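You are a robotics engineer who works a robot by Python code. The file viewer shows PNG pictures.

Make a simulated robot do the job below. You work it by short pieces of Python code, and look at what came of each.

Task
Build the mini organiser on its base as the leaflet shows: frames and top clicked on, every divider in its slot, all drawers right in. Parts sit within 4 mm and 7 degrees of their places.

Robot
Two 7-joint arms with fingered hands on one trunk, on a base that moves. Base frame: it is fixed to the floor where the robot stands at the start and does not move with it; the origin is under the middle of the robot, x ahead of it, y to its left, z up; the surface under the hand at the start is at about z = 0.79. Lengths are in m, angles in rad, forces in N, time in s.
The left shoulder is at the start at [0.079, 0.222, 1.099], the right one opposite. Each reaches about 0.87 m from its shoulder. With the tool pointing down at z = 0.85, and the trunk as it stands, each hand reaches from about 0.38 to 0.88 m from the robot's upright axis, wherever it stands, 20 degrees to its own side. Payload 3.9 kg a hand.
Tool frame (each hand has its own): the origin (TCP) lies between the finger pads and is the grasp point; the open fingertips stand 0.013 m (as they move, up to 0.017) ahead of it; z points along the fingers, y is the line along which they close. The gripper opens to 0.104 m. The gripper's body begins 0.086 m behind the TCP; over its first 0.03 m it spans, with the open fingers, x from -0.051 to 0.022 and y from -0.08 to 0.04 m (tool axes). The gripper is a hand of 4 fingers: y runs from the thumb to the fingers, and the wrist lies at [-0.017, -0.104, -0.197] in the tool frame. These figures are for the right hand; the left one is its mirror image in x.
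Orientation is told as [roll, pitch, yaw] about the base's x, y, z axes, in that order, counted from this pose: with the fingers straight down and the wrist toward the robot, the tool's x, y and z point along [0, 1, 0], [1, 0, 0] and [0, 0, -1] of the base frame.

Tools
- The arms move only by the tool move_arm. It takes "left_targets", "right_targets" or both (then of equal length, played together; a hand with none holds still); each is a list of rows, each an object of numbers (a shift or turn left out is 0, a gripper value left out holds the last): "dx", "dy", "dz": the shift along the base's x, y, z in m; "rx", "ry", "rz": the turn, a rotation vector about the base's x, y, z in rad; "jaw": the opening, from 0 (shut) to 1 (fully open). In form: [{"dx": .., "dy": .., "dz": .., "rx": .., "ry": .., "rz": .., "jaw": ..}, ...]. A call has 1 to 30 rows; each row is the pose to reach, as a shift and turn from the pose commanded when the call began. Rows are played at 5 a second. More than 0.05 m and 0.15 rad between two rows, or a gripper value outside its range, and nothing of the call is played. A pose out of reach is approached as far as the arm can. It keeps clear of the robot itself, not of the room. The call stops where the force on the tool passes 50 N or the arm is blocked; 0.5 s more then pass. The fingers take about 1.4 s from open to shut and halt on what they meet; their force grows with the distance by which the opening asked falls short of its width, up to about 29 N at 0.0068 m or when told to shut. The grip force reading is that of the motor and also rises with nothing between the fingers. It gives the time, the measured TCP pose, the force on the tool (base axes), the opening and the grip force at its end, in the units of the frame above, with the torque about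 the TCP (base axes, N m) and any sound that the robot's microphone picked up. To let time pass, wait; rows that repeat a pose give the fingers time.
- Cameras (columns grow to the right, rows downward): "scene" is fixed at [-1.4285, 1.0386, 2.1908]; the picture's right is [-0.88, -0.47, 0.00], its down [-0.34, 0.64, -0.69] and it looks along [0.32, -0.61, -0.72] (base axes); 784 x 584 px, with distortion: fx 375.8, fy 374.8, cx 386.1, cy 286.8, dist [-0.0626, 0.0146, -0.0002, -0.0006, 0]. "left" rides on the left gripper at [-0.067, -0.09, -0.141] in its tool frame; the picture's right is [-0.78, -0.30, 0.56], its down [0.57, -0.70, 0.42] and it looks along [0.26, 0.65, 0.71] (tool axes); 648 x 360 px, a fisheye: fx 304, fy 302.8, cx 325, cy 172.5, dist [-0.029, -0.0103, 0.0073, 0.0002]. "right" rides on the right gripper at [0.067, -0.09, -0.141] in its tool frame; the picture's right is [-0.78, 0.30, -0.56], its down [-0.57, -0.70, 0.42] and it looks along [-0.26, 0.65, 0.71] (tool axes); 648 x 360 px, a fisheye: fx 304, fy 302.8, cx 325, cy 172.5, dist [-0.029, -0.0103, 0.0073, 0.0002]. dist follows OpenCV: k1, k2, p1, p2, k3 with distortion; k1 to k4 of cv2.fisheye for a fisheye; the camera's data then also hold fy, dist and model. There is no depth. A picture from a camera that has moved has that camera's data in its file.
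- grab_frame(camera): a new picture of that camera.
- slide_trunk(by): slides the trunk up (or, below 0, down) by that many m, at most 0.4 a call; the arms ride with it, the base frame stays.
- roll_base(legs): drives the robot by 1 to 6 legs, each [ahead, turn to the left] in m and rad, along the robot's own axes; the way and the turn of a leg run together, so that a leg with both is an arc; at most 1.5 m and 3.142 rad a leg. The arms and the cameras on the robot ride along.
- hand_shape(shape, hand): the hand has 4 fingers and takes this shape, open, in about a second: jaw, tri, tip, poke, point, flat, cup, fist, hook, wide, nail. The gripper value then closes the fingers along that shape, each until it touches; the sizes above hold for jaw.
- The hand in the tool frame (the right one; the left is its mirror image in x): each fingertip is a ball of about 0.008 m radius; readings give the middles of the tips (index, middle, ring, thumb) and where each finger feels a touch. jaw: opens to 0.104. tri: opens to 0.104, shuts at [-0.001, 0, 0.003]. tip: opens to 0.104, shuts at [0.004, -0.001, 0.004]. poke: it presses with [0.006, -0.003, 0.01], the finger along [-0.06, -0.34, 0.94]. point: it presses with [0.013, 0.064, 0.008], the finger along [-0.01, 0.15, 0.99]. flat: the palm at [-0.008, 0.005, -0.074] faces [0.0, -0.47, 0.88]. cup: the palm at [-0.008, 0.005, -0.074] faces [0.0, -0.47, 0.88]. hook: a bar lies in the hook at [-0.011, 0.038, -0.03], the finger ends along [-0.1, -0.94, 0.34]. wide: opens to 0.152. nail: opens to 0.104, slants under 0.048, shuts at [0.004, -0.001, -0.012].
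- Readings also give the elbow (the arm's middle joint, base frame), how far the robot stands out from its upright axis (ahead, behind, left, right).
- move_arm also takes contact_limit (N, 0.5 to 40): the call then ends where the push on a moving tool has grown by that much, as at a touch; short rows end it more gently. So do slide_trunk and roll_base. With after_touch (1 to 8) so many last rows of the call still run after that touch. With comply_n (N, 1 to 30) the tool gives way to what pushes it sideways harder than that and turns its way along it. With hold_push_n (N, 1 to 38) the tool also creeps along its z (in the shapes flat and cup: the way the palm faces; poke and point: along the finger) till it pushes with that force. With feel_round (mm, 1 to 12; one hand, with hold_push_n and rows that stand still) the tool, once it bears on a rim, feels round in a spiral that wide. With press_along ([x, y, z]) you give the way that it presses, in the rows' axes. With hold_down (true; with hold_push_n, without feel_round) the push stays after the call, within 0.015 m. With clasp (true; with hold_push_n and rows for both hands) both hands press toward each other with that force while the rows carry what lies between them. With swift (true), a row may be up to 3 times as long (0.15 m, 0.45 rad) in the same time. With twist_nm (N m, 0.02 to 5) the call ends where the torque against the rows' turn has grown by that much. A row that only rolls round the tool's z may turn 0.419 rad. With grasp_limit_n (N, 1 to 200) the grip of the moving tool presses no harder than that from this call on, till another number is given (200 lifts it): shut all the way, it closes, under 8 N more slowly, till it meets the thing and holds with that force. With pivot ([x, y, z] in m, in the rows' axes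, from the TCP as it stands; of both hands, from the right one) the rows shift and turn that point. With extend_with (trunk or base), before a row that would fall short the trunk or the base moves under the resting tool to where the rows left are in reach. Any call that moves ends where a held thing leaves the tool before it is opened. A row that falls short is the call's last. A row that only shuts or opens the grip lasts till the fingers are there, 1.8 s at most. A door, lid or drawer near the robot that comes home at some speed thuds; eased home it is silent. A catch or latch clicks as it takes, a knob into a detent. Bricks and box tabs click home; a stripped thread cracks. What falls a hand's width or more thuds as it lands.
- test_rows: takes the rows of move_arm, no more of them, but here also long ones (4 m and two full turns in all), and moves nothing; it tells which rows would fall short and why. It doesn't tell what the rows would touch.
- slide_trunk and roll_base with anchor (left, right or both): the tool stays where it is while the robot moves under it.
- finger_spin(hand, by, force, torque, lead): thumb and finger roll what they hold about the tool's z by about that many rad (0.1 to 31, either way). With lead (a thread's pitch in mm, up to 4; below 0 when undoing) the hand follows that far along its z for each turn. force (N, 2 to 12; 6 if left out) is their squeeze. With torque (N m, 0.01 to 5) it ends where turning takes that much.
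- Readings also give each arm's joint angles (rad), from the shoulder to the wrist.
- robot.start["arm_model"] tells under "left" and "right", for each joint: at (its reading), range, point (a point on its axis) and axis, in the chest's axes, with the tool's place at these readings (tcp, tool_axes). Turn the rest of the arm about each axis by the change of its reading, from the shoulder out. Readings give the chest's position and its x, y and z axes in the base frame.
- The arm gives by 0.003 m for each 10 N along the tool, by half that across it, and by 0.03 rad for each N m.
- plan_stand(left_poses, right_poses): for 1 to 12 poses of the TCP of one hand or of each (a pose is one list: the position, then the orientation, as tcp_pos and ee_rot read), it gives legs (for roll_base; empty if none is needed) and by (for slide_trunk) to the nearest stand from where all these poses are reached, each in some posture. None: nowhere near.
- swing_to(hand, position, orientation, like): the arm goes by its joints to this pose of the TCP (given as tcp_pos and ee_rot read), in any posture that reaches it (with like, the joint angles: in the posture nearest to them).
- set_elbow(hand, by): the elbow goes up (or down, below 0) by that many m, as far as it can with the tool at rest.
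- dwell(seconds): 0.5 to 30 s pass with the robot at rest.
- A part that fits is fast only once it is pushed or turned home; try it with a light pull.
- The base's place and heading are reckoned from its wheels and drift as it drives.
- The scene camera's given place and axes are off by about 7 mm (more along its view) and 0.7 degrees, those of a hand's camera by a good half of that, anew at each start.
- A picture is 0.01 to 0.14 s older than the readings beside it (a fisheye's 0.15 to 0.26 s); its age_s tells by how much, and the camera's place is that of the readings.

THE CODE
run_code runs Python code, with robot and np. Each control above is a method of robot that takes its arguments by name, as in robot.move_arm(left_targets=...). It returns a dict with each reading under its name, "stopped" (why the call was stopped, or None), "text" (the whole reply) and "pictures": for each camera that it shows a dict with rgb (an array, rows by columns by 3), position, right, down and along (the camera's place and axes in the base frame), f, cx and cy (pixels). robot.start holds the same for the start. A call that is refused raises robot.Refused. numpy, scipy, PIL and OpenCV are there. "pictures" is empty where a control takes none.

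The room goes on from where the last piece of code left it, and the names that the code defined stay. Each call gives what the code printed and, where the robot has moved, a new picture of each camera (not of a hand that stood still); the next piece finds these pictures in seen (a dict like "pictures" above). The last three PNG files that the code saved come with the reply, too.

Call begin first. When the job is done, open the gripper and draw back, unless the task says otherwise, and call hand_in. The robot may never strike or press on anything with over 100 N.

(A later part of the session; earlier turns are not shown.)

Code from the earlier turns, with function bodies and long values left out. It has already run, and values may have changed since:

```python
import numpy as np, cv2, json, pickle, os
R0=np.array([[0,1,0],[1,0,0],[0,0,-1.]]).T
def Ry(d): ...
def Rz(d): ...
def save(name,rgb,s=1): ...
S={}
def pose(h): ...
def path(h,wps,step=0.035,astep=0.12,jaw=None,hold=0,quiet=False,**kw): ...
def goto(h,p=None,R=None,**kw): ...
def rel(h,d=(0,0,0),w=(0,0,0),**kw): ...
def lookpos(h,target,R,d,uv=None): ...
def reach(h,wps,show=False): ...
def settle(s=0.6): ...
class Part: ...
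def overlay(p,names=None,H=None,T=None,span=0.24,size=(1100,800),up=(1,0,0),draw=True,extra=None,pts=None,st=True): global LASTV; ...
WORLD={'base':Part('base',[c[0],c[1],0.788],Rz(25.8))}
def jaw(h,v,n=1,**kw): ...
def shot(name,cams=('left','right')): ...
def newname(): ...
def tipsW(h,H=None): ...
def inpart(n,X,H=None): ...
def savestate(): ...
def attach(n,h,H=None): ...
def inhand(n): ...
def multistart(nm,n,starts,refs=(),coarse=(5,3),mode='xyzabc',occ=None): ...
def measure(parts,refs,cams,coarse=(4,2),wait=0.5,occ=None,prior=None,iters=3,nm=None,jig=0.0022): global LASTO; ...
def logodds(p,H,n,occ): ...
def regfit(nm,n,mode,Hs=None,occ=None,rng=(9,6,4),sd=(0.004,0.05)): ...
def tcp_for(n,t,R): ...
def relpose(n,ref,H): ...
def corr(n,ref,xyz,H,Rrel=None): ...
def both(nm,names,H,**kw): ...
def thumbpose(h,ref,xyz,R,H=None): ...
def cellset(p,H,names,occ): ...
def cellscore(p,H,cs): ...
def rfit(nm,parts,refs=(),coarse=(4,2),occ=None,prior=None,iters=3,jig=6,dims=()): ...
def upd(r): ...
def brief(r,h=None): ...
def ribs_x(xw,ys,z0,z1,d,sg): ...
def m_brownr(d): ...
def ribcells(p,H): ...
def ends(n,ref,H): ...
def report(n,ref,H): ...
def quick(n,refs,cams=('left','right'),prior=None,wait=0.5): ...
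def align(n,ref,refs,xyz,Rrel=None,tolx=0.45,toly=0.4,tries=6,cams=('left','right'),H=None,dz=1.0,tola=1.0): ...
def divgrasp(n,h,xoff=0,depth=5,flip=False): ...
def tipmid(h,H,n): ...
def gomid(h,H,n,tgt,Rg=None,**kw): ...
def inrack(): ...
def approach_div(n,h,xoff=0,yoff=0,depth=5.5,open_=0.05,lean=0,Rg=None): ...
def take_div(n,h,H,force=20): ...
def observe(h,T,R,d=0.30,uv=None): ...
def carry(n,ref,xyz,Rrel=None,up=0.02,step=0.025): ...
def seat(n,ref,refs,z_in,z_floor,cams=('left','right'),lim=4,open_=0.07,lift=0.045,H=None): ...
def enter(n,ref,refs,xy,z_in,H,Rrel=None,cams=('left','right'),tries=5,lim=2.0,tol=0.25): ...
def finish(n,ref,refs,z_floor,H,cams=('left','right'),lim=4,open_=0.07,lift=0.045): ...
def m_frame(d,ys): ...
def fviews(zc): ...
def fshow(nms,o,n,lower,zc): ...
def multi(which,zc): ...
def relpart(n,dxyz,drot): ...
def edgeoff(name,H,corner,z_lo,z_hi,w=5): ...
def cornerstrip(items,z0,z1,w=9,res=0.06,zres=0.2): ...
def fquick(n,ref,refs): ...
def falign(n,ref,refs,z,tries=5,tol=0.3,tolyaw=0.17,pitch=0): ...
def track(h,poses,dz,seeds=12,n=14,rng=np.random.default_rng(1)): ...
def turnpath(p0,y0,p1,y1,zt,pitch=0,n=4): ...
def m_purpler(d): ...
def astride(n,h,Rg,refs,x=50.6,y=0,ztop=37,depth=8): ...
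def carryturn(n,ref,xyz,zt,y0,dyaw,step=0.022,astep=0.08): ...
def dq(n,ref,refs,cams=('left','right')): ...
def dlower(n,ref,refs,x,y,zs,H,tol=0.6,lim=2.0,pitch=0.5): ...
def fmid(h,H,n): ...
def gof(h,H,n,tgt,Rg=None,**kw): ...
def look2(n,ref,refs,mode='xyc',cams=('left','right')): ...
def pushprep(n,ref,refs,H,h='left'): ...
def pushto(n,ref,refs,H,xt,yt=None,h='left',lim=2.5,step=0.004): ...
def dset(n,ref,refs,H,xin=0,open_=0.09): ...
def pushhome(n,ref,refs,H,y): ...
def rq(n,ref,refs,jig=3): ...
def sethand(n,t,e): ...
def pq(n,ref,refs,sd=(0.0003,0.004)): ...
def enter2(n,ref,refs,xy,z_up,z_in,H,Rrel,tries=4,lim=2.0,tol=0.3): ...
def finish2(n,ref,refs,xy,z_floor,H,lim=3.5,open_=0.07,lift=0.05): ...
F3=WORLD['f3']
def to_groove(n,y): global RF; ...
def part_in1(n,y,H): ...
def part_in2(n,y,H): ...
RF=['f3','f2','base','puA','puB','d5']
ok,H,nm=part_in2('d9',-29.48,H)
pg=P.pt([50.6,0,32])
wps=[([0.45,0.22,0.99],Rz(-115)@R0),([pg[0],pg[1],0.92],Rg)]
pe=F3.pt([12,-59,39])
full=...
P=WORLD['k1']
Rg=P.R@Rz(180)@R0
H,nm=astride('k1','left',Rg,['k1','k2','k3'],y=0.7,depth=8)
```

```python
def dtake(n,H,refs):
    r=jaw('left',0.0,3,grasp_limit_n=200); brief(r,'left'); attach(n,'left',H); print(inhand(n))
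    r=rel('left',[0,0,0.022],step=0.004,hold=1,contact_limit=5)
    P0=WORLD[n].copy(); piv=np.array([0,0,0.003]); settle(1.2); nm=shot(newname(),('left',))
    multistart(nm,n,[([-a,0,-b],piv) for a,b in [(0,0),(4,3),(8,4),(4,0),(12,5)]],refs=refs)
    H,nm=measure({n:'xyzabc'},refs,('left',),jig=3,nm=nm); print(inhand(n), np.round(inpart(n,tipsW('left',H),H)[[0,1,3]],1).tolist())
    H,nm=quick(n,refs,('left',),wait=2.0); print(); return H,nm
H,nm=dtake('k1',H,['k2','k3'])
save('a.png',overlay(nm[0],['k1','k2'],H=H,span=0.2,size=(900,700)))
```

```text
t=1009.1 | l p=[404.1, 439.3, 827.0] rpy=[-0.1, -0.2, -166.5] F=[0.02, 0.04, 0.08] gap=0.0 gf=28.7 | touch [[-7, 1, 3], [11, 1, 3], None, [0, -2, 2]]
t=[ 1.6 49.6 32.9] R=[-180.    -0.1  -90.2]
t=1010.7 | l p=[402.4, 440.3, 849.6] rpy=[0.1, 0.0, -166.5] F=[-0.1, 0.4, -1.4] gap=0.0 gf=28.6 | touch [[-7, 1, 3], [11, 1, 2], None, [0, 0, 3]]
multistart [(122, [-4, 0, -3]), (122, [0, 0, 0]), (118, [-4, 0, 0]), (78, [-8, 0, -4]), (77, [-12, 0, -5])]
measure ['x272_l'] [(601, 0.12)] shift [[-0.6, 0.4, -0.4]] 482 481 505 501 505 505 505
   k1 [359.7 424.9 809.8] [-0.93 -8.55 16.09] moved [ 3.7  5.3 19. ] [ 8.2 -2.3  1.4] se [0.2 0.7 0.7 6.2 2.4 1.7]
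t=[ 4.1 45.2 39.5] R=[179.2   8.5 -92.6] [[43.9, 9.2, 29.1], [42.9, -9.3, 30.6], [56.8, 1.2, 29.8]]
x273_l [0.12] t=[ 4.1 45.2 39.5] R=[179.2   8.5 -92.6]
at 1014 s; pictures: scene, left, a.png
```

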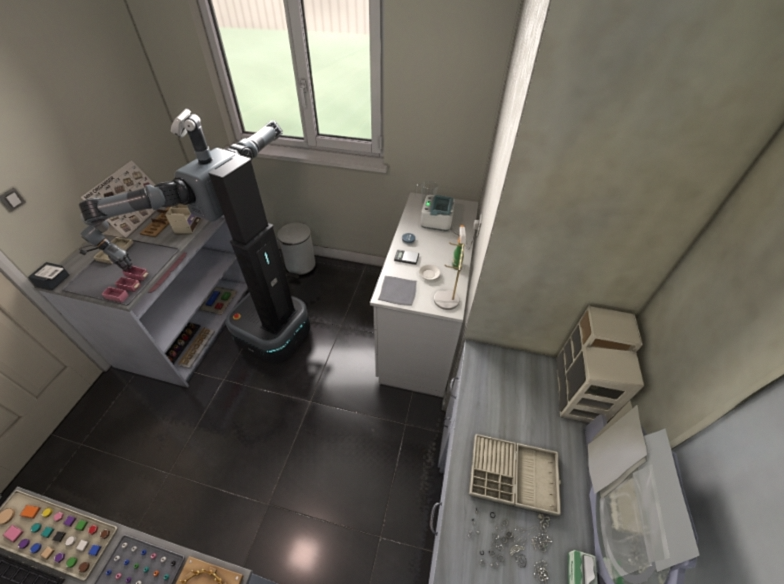

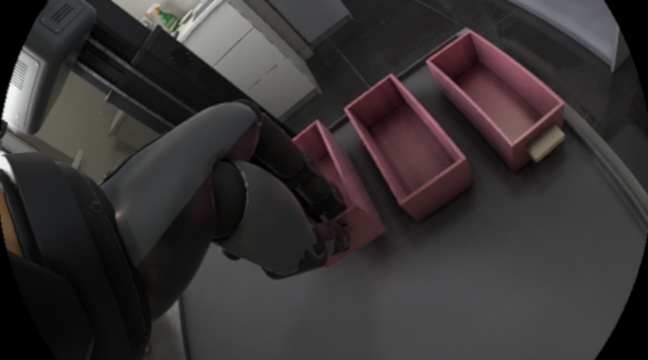

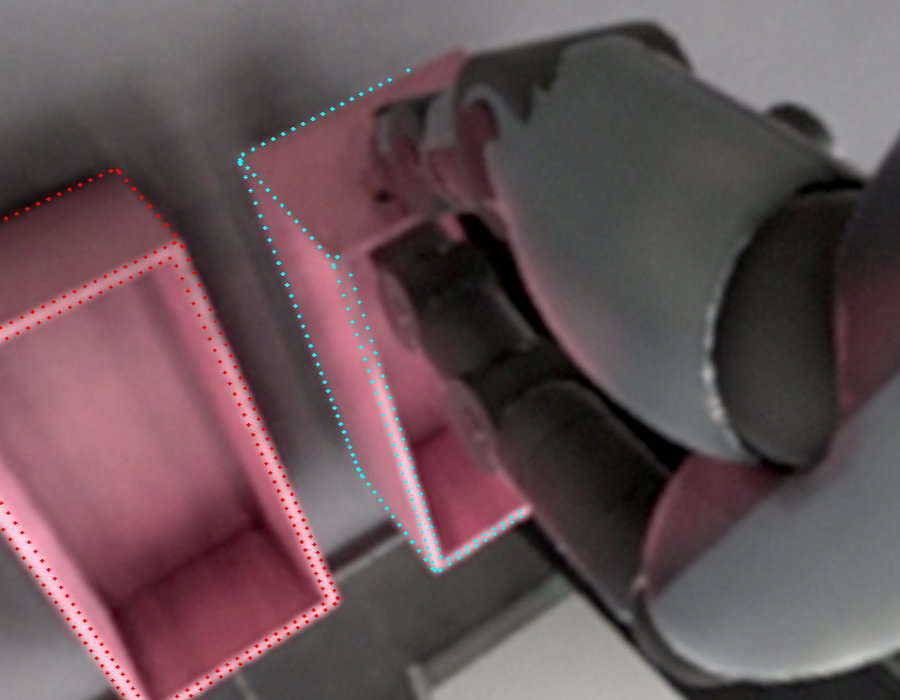

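```python
def robs(y,d=0.29):
    for yw,pt in [(45,-22),(55,-18)]:
        Ro=Rz(yw)@Ry(pt)@R0; po=lookpos('right',F3.pt([-35,y,35]),Ro,d,(215,160))
        if reach('right',[(po,Ro)]): print(inpart('f3',po)); goto('right',po,Ro,hold=1,quiet=True); return
    raise Exception('no view')
def dcarry(n,y,via):
    p0,Rn=pose('left'); p1,R1=tcp_for(n,F3.pt([-38,y,59]),F3.R)
    wps=[(p0+[0,0,0.05],Rn)]+via+[([p1[0],p1[1],0.995],R1),(p1,R1)]
    assert reach('left',wps); path('left',wps,step=0.022,astep=0.08,hold=1); print(S['left_joint angles']); settle(0.6)
    H,nm=measure({n:'xyzabc'},RF,('left','right'),jig=4); print(inhand(n),relpose(n,'f3',H)); return H,nm
RF=['f3','f2','puA','puB','d5','d9','base','brown']
robs(-59)
H,nm=dcarry('k1',-58.0,[([0.45,0.2,0.995],Rz(-162)@Ry(-5)@R0)])
save('a.png',both(nm,['k1','f3','d9','d5'],H,span=0.22))
```

```text
[-100.5676 -169.0269  109.937 ]
t=1021.7 | l p=[507.8, -80.6, 973.1] rpy=[-0.3, -8.5, -156.6] F=[0.21, -0.4, -0.32] gap=0.0 gf=28.6 | touch [[-7, 1, 3], [11, -1, 2], None, [0, -2, 4]]
[1.557, 0.237, -1.47, 0.869, 2.438, -1.627, -1.861]
measure ['x274_l', 'x274_r'] [(763, 0.16), (580, 0.17)] shift [[-1.9, -0.8, -0.9], [-0.7, -0.6, 0.1]] 760 827 827 827 779 780 827 827
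   k1 [ 462.6 -104.8  939.4] [-0.13 -0.69 25.02] moved [-0.7 -0.9  0.2] [ 0.3 -0.   0.9] se [0.  0.1 0.1 1.7 1.3 0.7]
t=[ 3.5 44.2 39.7] R=[179.2   8.8 -91.7] (array([-37.1935, -60.2018,  57.9396]), array([-0.1258, -0.6876, -0.5663]))
at 1023 s; pictures: scene, right, left, a.png
```

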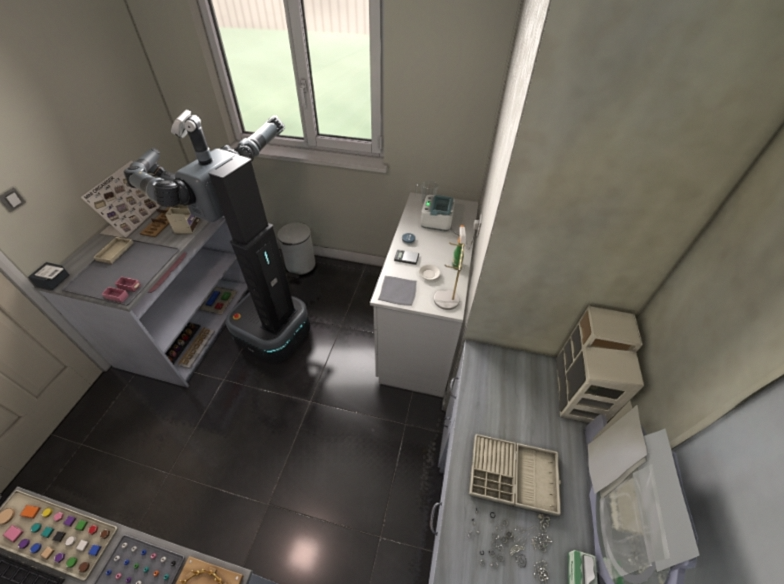

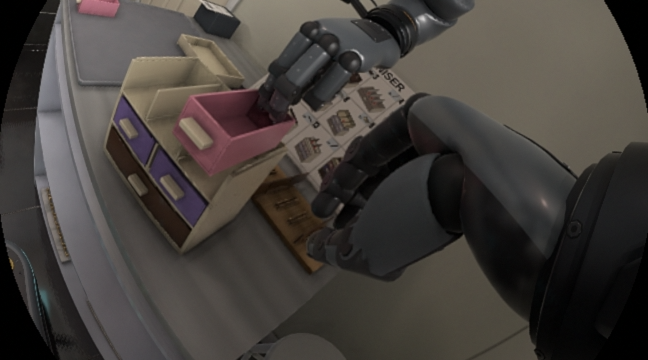

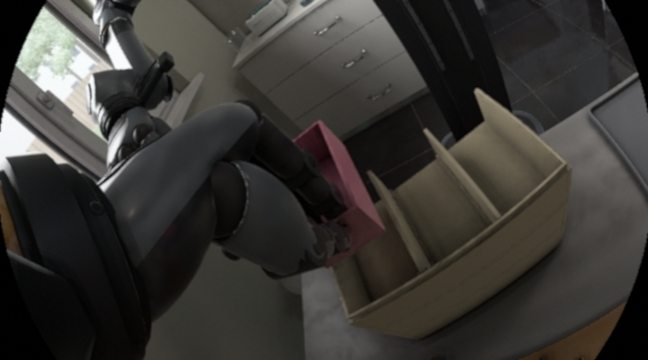

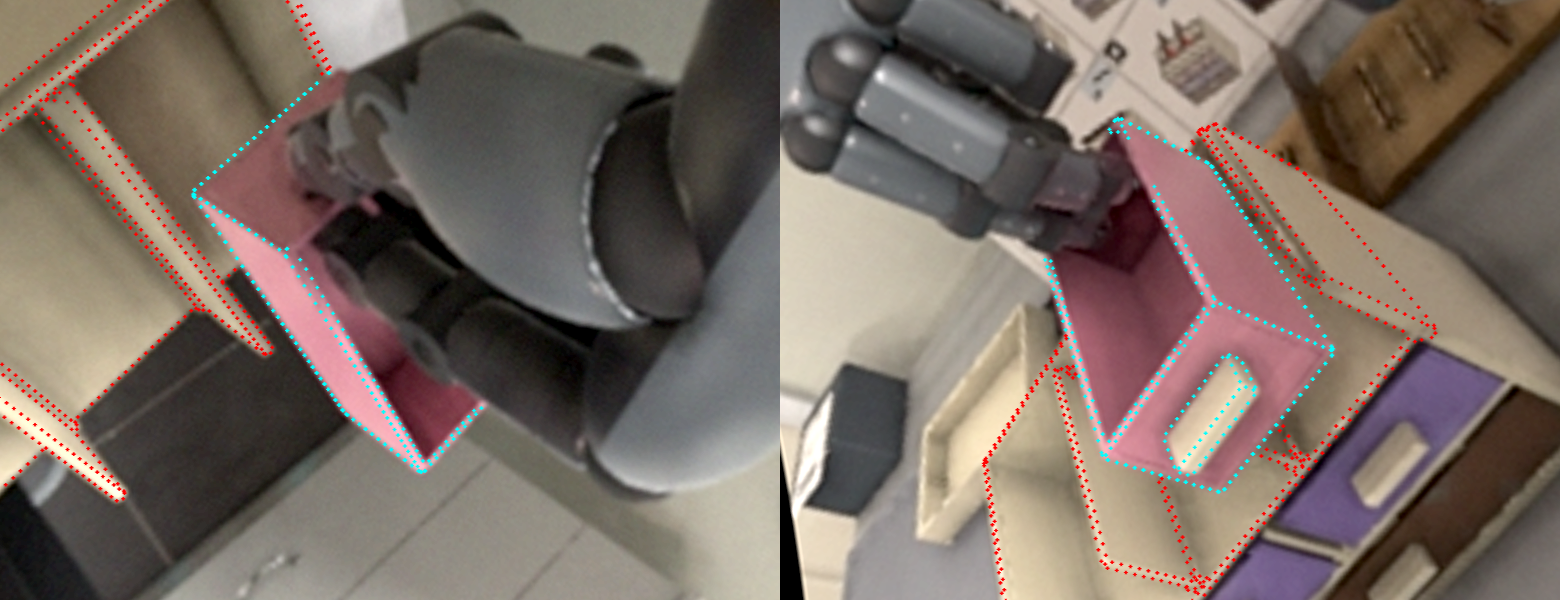

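```python
ok,H,nm=dlower('k1','f3',RF,-38,-57.9,[53,38,17],H,tol=0.75,pitch=0.3)
if ok: ok,H,nm=dlower('k1','f3',RF,-38,-59.3,[9.5],H,tol=0.5,pitch=0.3)
print(ok,S.get('left_touch'))
save('a.png',both(nm,['k1','f3','d9'],H,span=0.22))
```

```text
x275_l [0.17, 0.17] t=[ 3.3 44.3 39.8] R=[179.3   8.8 -91.6]  rel [-37.3 -57.2  58.3] [-0.12  0.31 -0.12] F [0.1, 0.0, -0.7]
x276_l [0.16, 0.16] t=[ 3.3 44.2 39.6] R=[179.3   9.  -91.6]  rel [-37.1 -57.1  53.2] [-0.1   0.06 -0.12] F [-0.9, 0.1, -0.4]
x277_l [0.16, 0.16] t=[ 3.1 44.1 39.6] R=[179.5   9.  -91.6]  rel [-37.5 -57.4  52.7] [ 0.07  0.1  -0.11] F [-0.6, 0.2, -0.9]
x278_l [0.17, 0.17] t=[ 3.3 44.5 40. ] R=[179.5   8.7 -91.6]  rel [-38.6 -57.5  38.3] [ 0.03  0.31 -0.12] F [1.3, 0.7, 0.5]
x279_l [0.18, 0.15] t=[ 3.1 44.6 40.2] R=[179.5   8.8 -91.4]  rel [-38.1 -56.7  16.1] [ 0.05  0.22 -0.27] F [-0.1, -0.1, -0.5]
x280_l [0.17, 0.15] t=[ 2.8 44.6 40.5] R=[179.9   8.7 -91.4]  rel [-38.2 -58.7  15.7] [ 0.41  0.56 -0.06] F [0.5, -0.7, -0.5]
x281_l [0.2, 0.15] t=[ 3.  45.6 40.8] R=[179.8   9.5 -91.4]  rel [-37.9 -59.2  16.7] [0.3  0.52 0.07] F [-0.3, -0.5, -0.7]
x282_l [0.17, 0.14] t=[ 2.9 44.7 40.4] R=[179.8   9.  -91.4]  rel [-38.4 -59.7   9.3] [ 0.34  0.37 -0.03] F [0.2, 1.2, 0.5]
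True [[-0.007, -0.0008, 0.0038], [0.0112, 0.0, 0.0032], None, [0.0001, -0.0018, 0.0038]]
at 1034 s; pictures: scene, left, a.png
```

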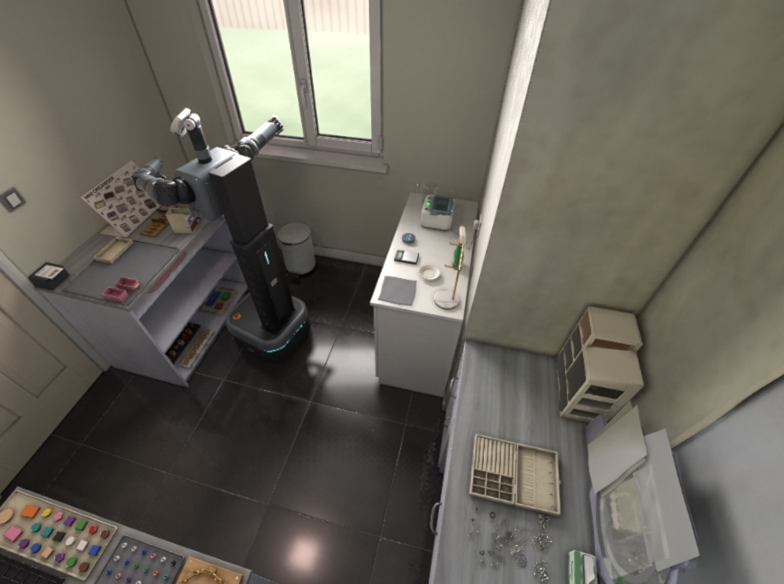

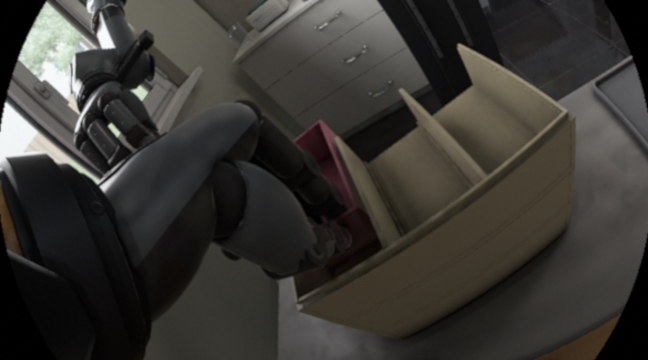

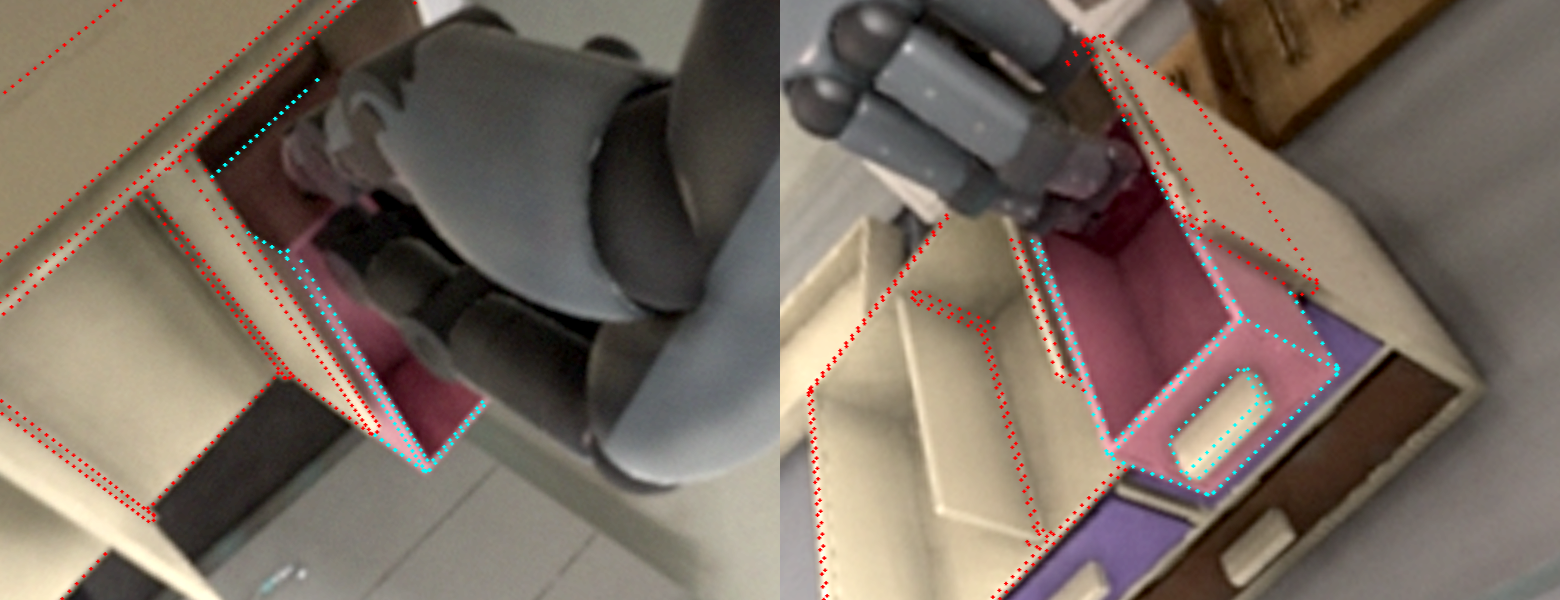

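```python
def pushprep(n,ref,refs,H,h='left',pitch=10):
    Rg=WORLD[ref].R@Rz(180)@Ry(pitch)@R0; xh=-51.75-12-8
    jaw(h,0.42,3); H={h:pose(h)}
    pg=WORLD[n].pt([xh-6+30,0,30]); assert reach(h,[(pg+[0,0,0.04],Rg),(pg,Rg),(pg+WORLD[ref].R[:,0]*0.042,Rg)])
    gof(h,H,n,[xh-6,0,62],Rg,step=0.02,astep=0.08,quiet=True); settle(0.5); H,nm,t=look2(n,ref,refs)
    r=gof(h,H,n,[xh-5,0,24.3],Rg,step=0.006,contact_limit=2); H,nm,t=look2(n,ref,refs)
    m=fmid(h,H,n)
    if not r['stopped'] and (abs(m[1])>1.2 or abs(m[2]-24.3)>1): gof(h,H,n,[xh-4,m[1]*0.2,24.3],quiet=True,contact_limit=2); H,nm,t=look2(n,ref,refs)
    return H,nm,t
H,nm=dset('k1','f3',RF,H,xin=1)
save('a.png',both(nm,['k1','f3','d9'],H,span=0.22))
H,nm,t=pushprep('k1','f3',RF,H); print(np.round(inpart('k1',tipsW('left',H)),1))
save('b.png',both(nm,['k1','f3','d9'],H,span=0.2))
```

```text
t=1035.7 | STOP: stopped in row 3 (left hand): the force on the tool changed by as much as was asked; the commanded pose now li | l p=[506.5, -81.0, 921.8] rpy=[-0.3, -9.7, -156.0] F=[-0.3, 1.5, 0.8] gap=0.0 gf=28.8 | touch [[-7, 0, 3], [11, 0, 3], None, [0, -3, 4]]
x283_l [0.21, 0.15] t=[ 3.  45.5 40.7] R=[179.7   9.6 -91.3]  rel [-38.1 -59.8   7.6] [0.24 0.38 0.03] F [-0.2, -0.3, 1.3]
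t=1037.7 | l p=[506.5, -81.3, 921.4] rpy=[-0.3, -9.7, -155.8] F=[-0.08, 0.16, 0.5] gap=10.4 gf=0.1
t=1039.6 | l p=[508.1, -80.4, 957.5] rpy=[-0.3, -9.7, -155.7] F=[1.2, 1.0, 0.2] gap=10.4 gf=0.1
measure ['x284_l', 'x284_r'] [(695, 0.16), (477, 0.16)] shift [[-0.4, -0.8, -1.1], [-0.6, -0.7, -0.1]] 772 772 772 772 772 772
   k1 [ 461.6 -105.   888.6] [ 0.    0.   25.54] moved [-0.1 -0.1  0. ] [ 0.   0.  -0.1] se [0.1 0.1 0.1 0.  0.  1.3]
(array([-38.2336, -59.9081,   7.1302]), array([ 0.    ,  0.    , -0.0514]))
measure ['x285_l', 'x285_r'] [(363, 0.14), (323, 0.18)] shift [[-1.5, -0.9, -0.9], [-0.9, -0.6, 0.2]] 545 559 545 559
   k1 [ 461.3 -105.1  888.6] [ 0.    0.   25.45] moved [-0.2 -0.1  0. ] [ 0.   0.  -0.1] se [0.1 0.1 0.  0.  0.  1.1]
   in f3 [-38.5 -59.9   7.1] [ 0.    0.   -0.14] fingers [-78.9   0.3  60.9]
t=1046.2 | l p=[418.3, -124.9, 923.3] rpy=[0.1, 9.9, -154.5] F=[1.1, 0.4, 0.5] gap=43.7 gf=0.0
measure ['x286_l', 'x286_r'] [(514, 0.18), (247, 0.15)] shift [[-1.4, -0.3, -1.0], [-0.8, -0.7, 0.2]] 434 434 434 434
   k1 [ 461.4 -105.2  888.6] [ 0.    0.   25.44] moved [ 0.1 -0.   0. ] [ 0.  0. -0.] se [0.1 0.1 0.  0.  0.  1.1]
   in f3 [-38.4 -60.    7.1] [ 0.    0.   -0.15] fingers [-77.2  -0.3  25.3]
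[[-76.8   9.5  25.4]
 [-77.7 -10.1  25.1]
 [-51.2 -29.4  88.6]
 [-17.5   0.5  37.6]]
at 1047 s; pictures: scene, left, a.png, b.png
```

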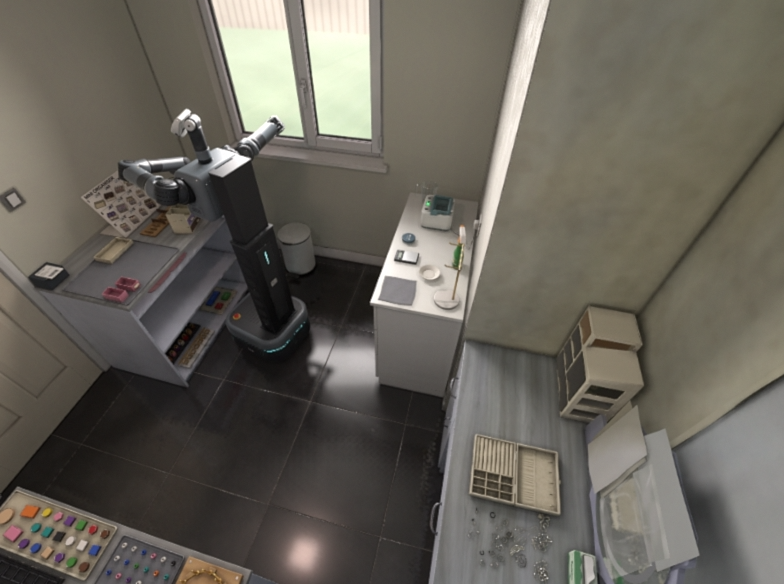

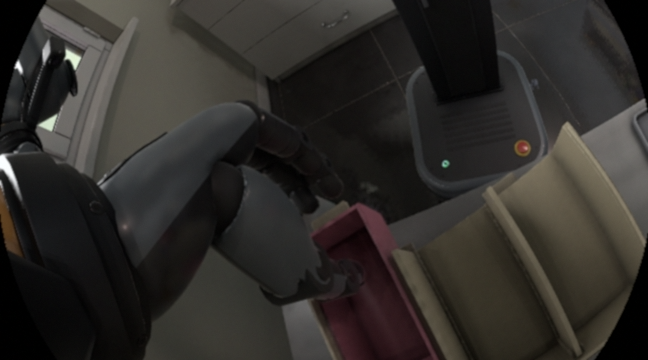

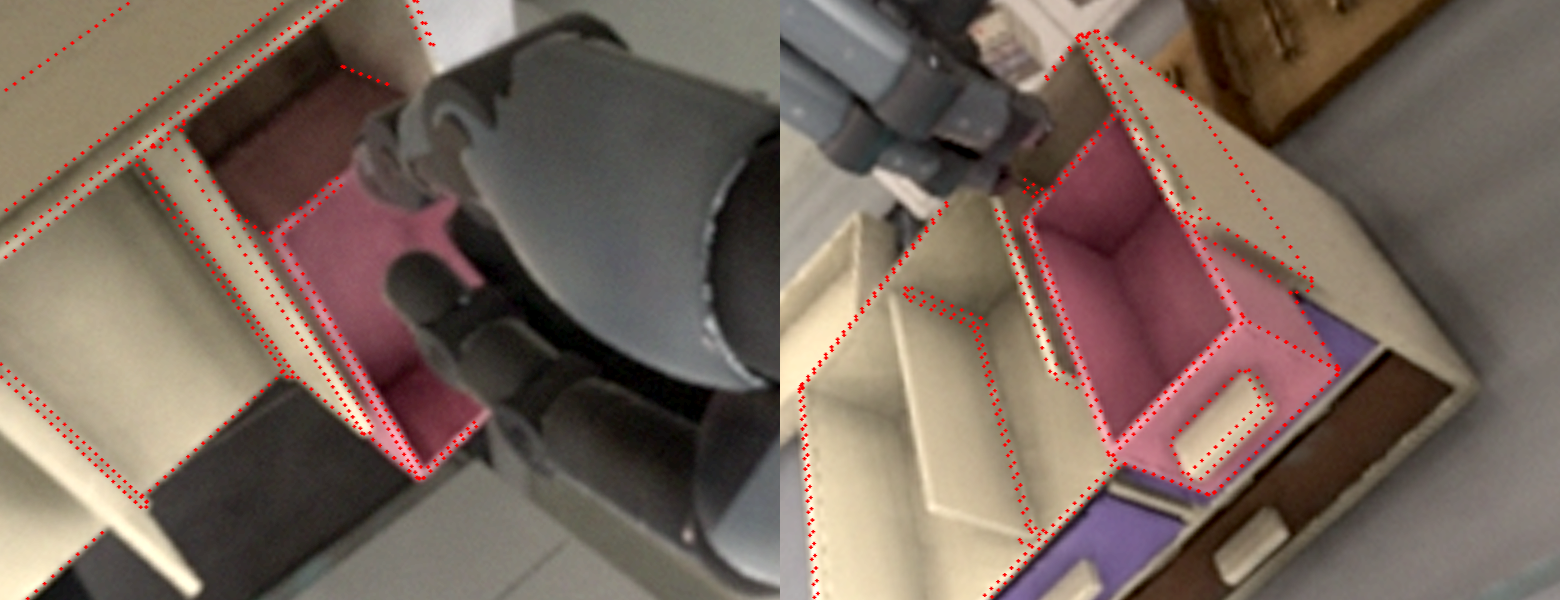

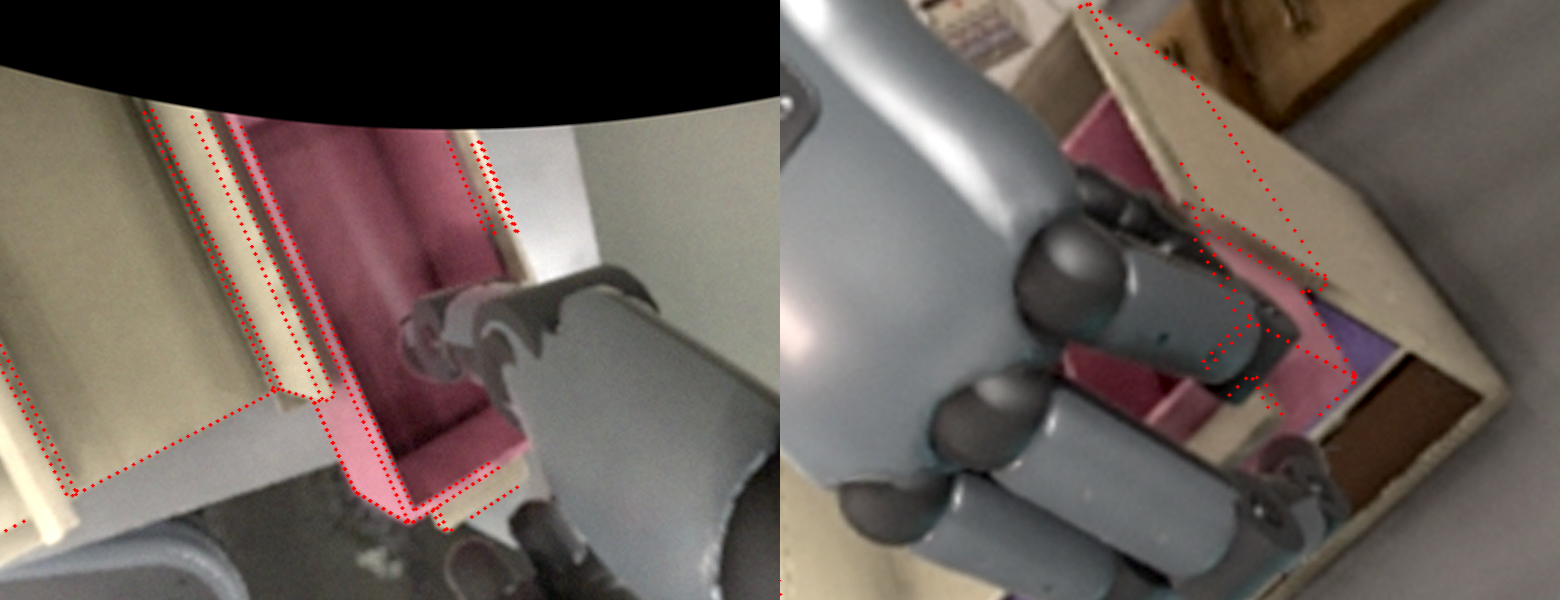

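```python
ok,H,nm=pushhome('k1','f3',RF,H,-59.4)
save('a.png',both(nm,['k1','f3','d9'],H,span=0.2))
```

```text
t=1049.1 | l p=[451.2, -108.2, 921.5] rpy=[0.1, 9.9, -154.5] F=[-0.4, 0.4, 0.5] gap=43.8 gf=0.0
measure ['x287_l', 'x287_r'] [(606, 0.16), (316, 0.16)] shift [[0.1, -0.6, -0.6], [-0.4, -0.4, 0.3]] 610 610 610 610
   k1 [489.8 -91.7 888.6] [ 0.   0.  25.5] moved [-0.1 -0.2  0. ] [0.  0.  0.1] se [0.2 0.1 0.  0.  0.  1. ]
   in f3 [ -7.1 -60.1   7.1] [ 0.    0.   -0.09] fingers [-70.2  -0.4  23.8]
t=1050.8 | l p=[455.3, -105.2, 921.6] rpy=[0.1, 9.9, -154.5] F=[0.6, 0.3, 0.0] gap=43.9 gf=0.0
measure ['x288_l', 'x288_r'] [(593, 0.16), (331, 0.17)] shift [[0.5, -0.6, -0.2], [-0.5, -0.5, 0.1]] 628 628 629 629
   k1 [494.4 -89.  888.6] [ 0.    0.   25.14] moved [0.1 0.6 0. ] [ 0.   0.  -0.4] se [0.4 0.2 0.  0.  0.  1.1]
   in f3 [ -1.7 -59.6   7.1] [ 0.    0.   -0.45] fingers [-70.4  -0.5  24.4]
t=1054.8 | l p=[449.9, -108.1, 983.2] rpy=[0.1, 10.0, -154.5] F=[-0.6, 0.1, 0.1] gap=44.0 gf=0.0
measure ['x289_l', 'x289_r'] [(293, 0.11), (426, 0.17)] shift [[-1.3, -0.7, -0.6], [-0.7, -0.2, 0.1]] 726 673 659 629 667 646
   k1 [493.7 -89.2 889. ] [ 0.    0.   25.19] moved [-0.8 -0.3  0.4] [0. 0. 0.] se [0.1 0.1 0.1 0.  0.  1.3]
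(array([ -2.4841, -59.5297,   7.5492]), array([ 0.    ,  0.    , -0.4038]))
at 1055 s; pictures: scene, left, a.png
```

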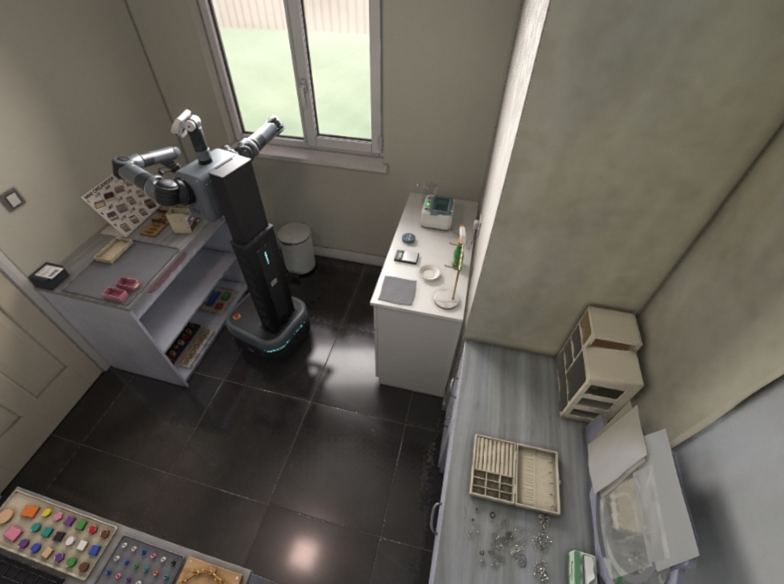

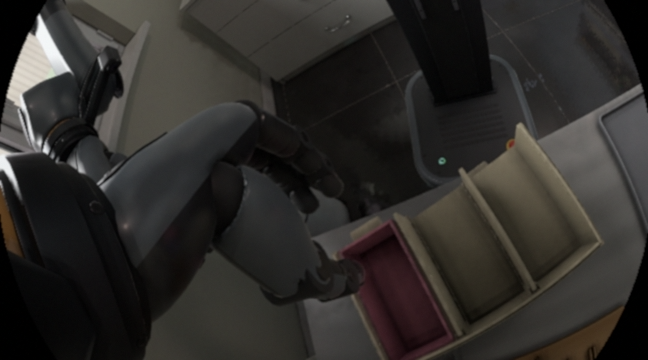

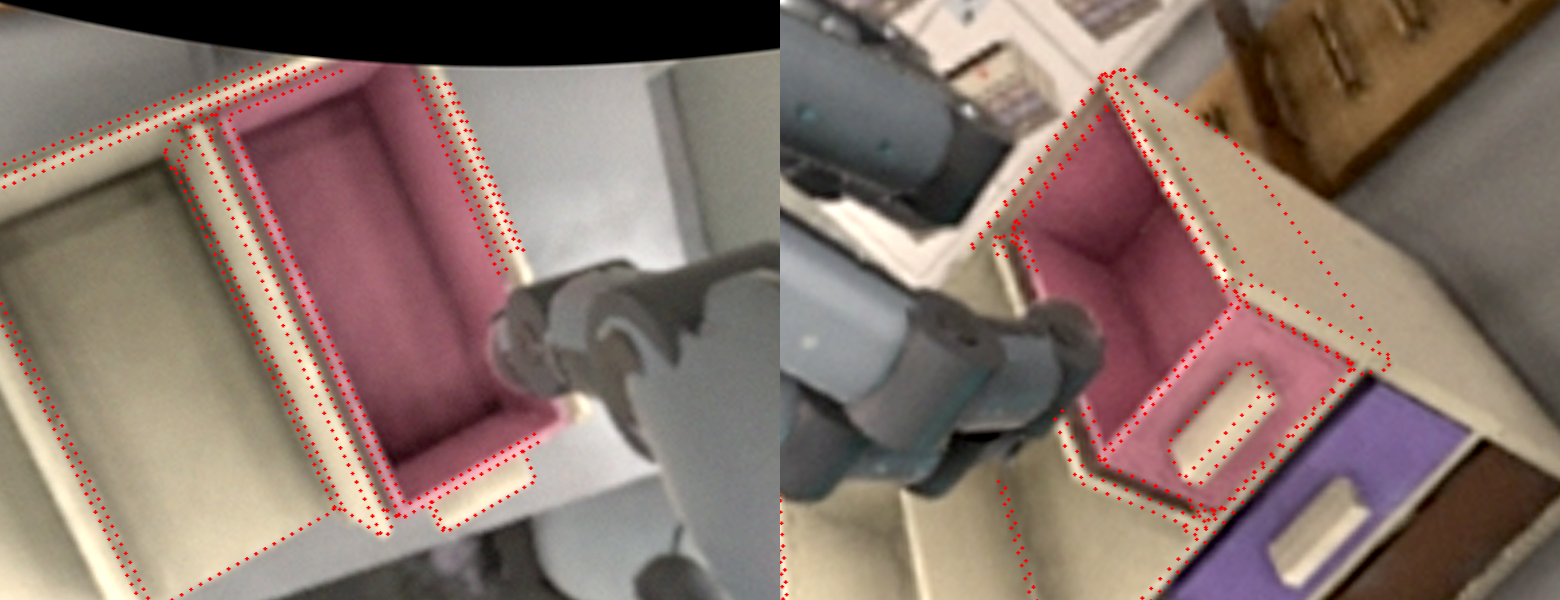

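```python
WORLD['k1']=Part('pink',F3.pt([-2.4,-59.55,7.2]),F3.R@Rz(-0.35))
P=WORLD['k2']; Rg=P.R@Rz(180)@R0; pg=P.pt([50.6,0,32])
wps=[([0.45,0.2,0.995],Rz(-160)@R0),([pg[0],pg[1],0.90],Rg)]
assert reach('left',wps+[(pg,Rg)]); path('left',wps,hold=1,jaw=0.11); print(S['left_joint angles']); settle(0.6)
H,nm=measure({'k2':'xyc'},['k3'],('left',),jig=0)
P=WORLD['k2']; Rg=P.R@Rz(180)@R0
H,nm=astride('k2','left',Rg,['k2','k3'],y=0.7,depth=8)
m=tipmid('left',H,'k2')
if m[2]<31 and abs(m[0]-50.6)<2.5:
    H,nm=dtake('k2',H,['k3']); nm=nm[0]
save('a.png',overlay(nm,['k2','k3'],H=H,span=0.2,size=(900,700)))
```

```text
t=1059.7 | l p=[388.0, 505.6, 899.5] rpy=[-0.3, 0.0, -166.3] F=[0.1, 0.2, 0.2] gap=10.0 gf=0.0
[1.3, 1.518, -1.855, 1.569, 2.065, -1.546, -2.784]
measure ['x290_l'] [(305, 0.1)] shift [[-0.1, 0.0, 0.1]] 287 287 287 287
   k2 [339.4 492.3 794.3] [ 0.   0.  13.7] moved [0.1 0.  0. ] [0.  0.  0.2] se [0.1 0.1 0.  0.  0.  1.4]
locate x291_l 347 rms 0.11 shift [ 2.4 -0.1 -0.6] [ 0.01  0.03 -0.07] 259 312
locate x292_l 357 rms 0.11 shift [-0.4  0.1 -0.2] [ 0.07  0.08 -0.08] 329 329
  mid [51.0888 -0.0026 46.7431] gap 0.01
t=1066.1 | l p=[386.4, 507.3, 826.6] rpy=[-0.2, -0.1, -166.3] F=[0.4, -0.2, -0.1] gap=10.0 gf=0.2
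locate x293_l 360 rms 0.13 shift [ 1.3 -1.   0.3] [-0.03 -0.17 -0.11] 327 327
  mid [50.3558  1.5672 29.2254] [ -0.2737   0.0449 179.8589]
t=1067.9 | l p=[386.3, 507.3, 826.9] rpy=[-0.3, -0.1, -166.3] F=[-0.02, -0.06, 0.19] gap=0.2 gf=28.9 | touch [[-6, 3, 4], [11, 3, 3], None, [1, 0, 2]]
t=[ 2.5 50.2 32.5] R=[179.7  -0.  -90.1]
t=1069.4 | l p=[386.7, 507.4, 848.0] rpy=[-0.3, 0.0, -166.3] F=[0.0, 0.7, 0.6] gap=0.2 gf=28.9 | touch [[-8, 2, 4], [11, 2, 3], None, [1, -1, 3]]
multistart [(245, [0, 0, 0]), (230, [-4, 0, 0]), (105, [-8, 0, -4]), (101, [-4, 0, -3]), (94, [-12, 0, -5])]
measure ['x294_l'] [(340, 0.12)] shift [[-0.1, -0.1, -0.3]] 310 310 310 310 310 292 310
   k2 [341.  491.3 812.7] [-0.94 -5.21 14.25] moved [-0.  -0.1 -0.1] [ 0.1  0.  -0. ] se [0.3 1.  1.  9.8 2.6 2.4]
t=[ 3.9 48.6 35.9] R=[178.8   5.3 -90.7] [[44.8, 9.8, 28.0], [44.3, -8.5, 28.7], [57.5, 2.4, 29.0]]
x295_l [0.12] t=[ 3.9 48.5 35.9] R=[178.9   5.2 -90.9]
at 1073 s; pictures: scene, left, a.png
```

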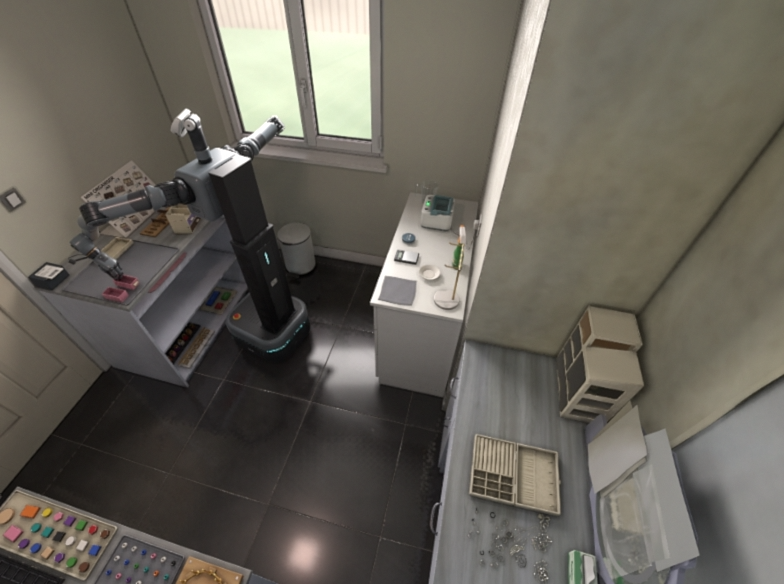

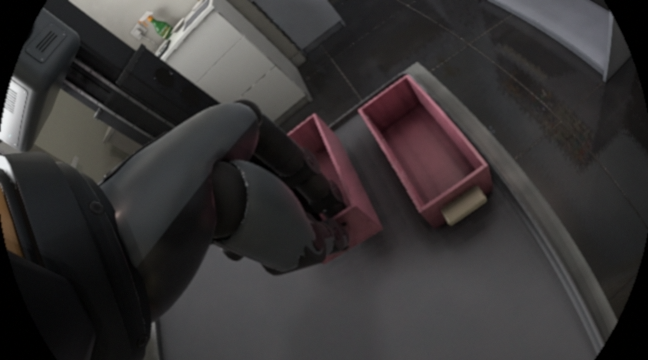

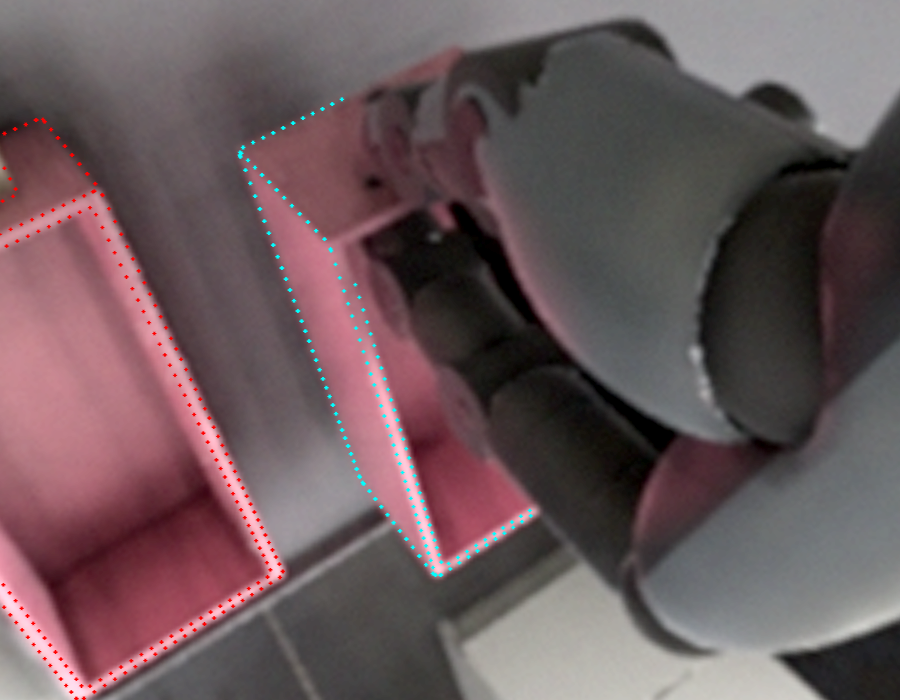

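```python
RF=['f3','k1','f2','puA','puB','d5','d9','base','brown']
robs(-15)
H,nm=dcarry('k2',0,[([0.45,0.2,0.995],Rz(-162)@Ry(-5)@R0)])
save('b.png',both(nm,['k2','f3','d9','d5'],H,span=0.22))
t,a=relpose('k2','f3',H)
if abs(t[1])<4 and abs(a).max()<3:
    ok,H,nm=dlower('k2','f3',RF,-38,0,[52,38,16.5],H,tol=1.0,pitch=0.3)
    if ok: ok,H,nm=dlower('k2','f3',RF,-38,0,[9.5],H,tol=0.45,pitch=0.3)
    print(ok)
save('a.png',both(nm,['k2','f3','d9','d5'],H,span=0.22))
```

```text
[-100.5676 -125.0269  109.937 ]
t=1080.5 | l p=[479.3, -27.8, 972.2] rpy=[-0.7, -5.4, -155.1] F=[-0.2, -0.1, -0.6] gap=0.2 gf=29.3 | touch [[-6, 2, 3], [11, 2, 3], None, [0, -2, 2]]
[1.59, 0.532, -1.574, 1.316, 2.475, -1.435, -1.791]
measure ['x296_l', 'x296_r'] [(638, 0.15), (549, 0.17)] shift [[-0.7, -0.4, 0.0], [-1.6, -0.8, -1.4]] 830 866 839 866 811 866 807 866
   k2 [435.1 -52.3 940.3] [ 0.79 -0.68 26.34] moved [-0.4 -0.9  0.7] [ 0.4 -1.1 -0.6] se [0.  0.1 0.1 1.7 1.2 0.7]
t=[ 3.5 47.6 36.5] R=[180.    5.7 -91.3] (array([-39.3054,  -0.9076,  58.8417]), array([ 0.7893, -0.6759,  0.7527]))
x297_l [0.15, 0.17] t=[ 3.5 47.6 36.6] R=[180.    5.8 -91.3]  rel [-37.7   0.1  58.8] [ 0.41 -0.   -0.11] F [1.4, 0.1, -0.3]
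x298_l [0.16, 0.16] t=[ 3.6 47.6 36.6] R=[179.9   5.8 -91.3]  rel [-37.9  -0.6  51.5] [ 0.34  0.   -0.15] F [0.1, 1.6, -0.7]
x299_l [0.18, 0.15] t=[ 3.7 47.8 36.8] R=[179.8   5.6 -91.2]  rel [-37.3  -0.3  38. ] [ 0.24  0.1  -0.25] F [0.2, -0.3, -0.5]
x300_l [0.17, 0.15] t=[ 3.7 47.9 36.8] R=[179.7   5.7 -91.4]  rel [-38.   -2.   16.2] [ 0.18  0.01 -0.09] F [-0.2, -0.6, -0.7]
x301_l [0.19, 0.15] t=[ 3.5 48.1 36.6] R=[179.9   6.1 -91.5]  rel [-37.5   0.6  15.9] [-0.18  0.43 -0.04] F [-0.7, 0.0, 0.4]
x302_l [0.18, 0.15] t=[ 3.6 47.9 36.8] R=[179.9   5.7 -91.4]  rel [-38.7  -0.5  16.4] [-0.18  0.39 -0.11] F [1.0, 0.0, -0.1]
x303_l [0.18, 0.14] t=[ 3.8 47.7 36.8] R=[-180.     5.6  -91.7]  rel [-37.5   0.1  16.6] [0.36 0.11 0.6 ] F [0.2, -0.8, -1.4]
x304_l [0.17, 0.14] t=[ 3.8 47.7 36.9] R=[-179.9    5.7  -91.8]  rel [-38.3   0.3  16.3] [0.39 0.09 0.19] F [-0.1, 0.0, -0.4]
x305_l [0.18, 0.14] t=[ 3.9 47.8 36.9] R=[179.9   5.7 -91.7]  rel [-38.4  -0.1   9.4] [0.26 0.06 0.12] F [-0.2, 0.5, -0.1]
True
at 1094 s; pictures: scene, right, left, b.png, a.png
```

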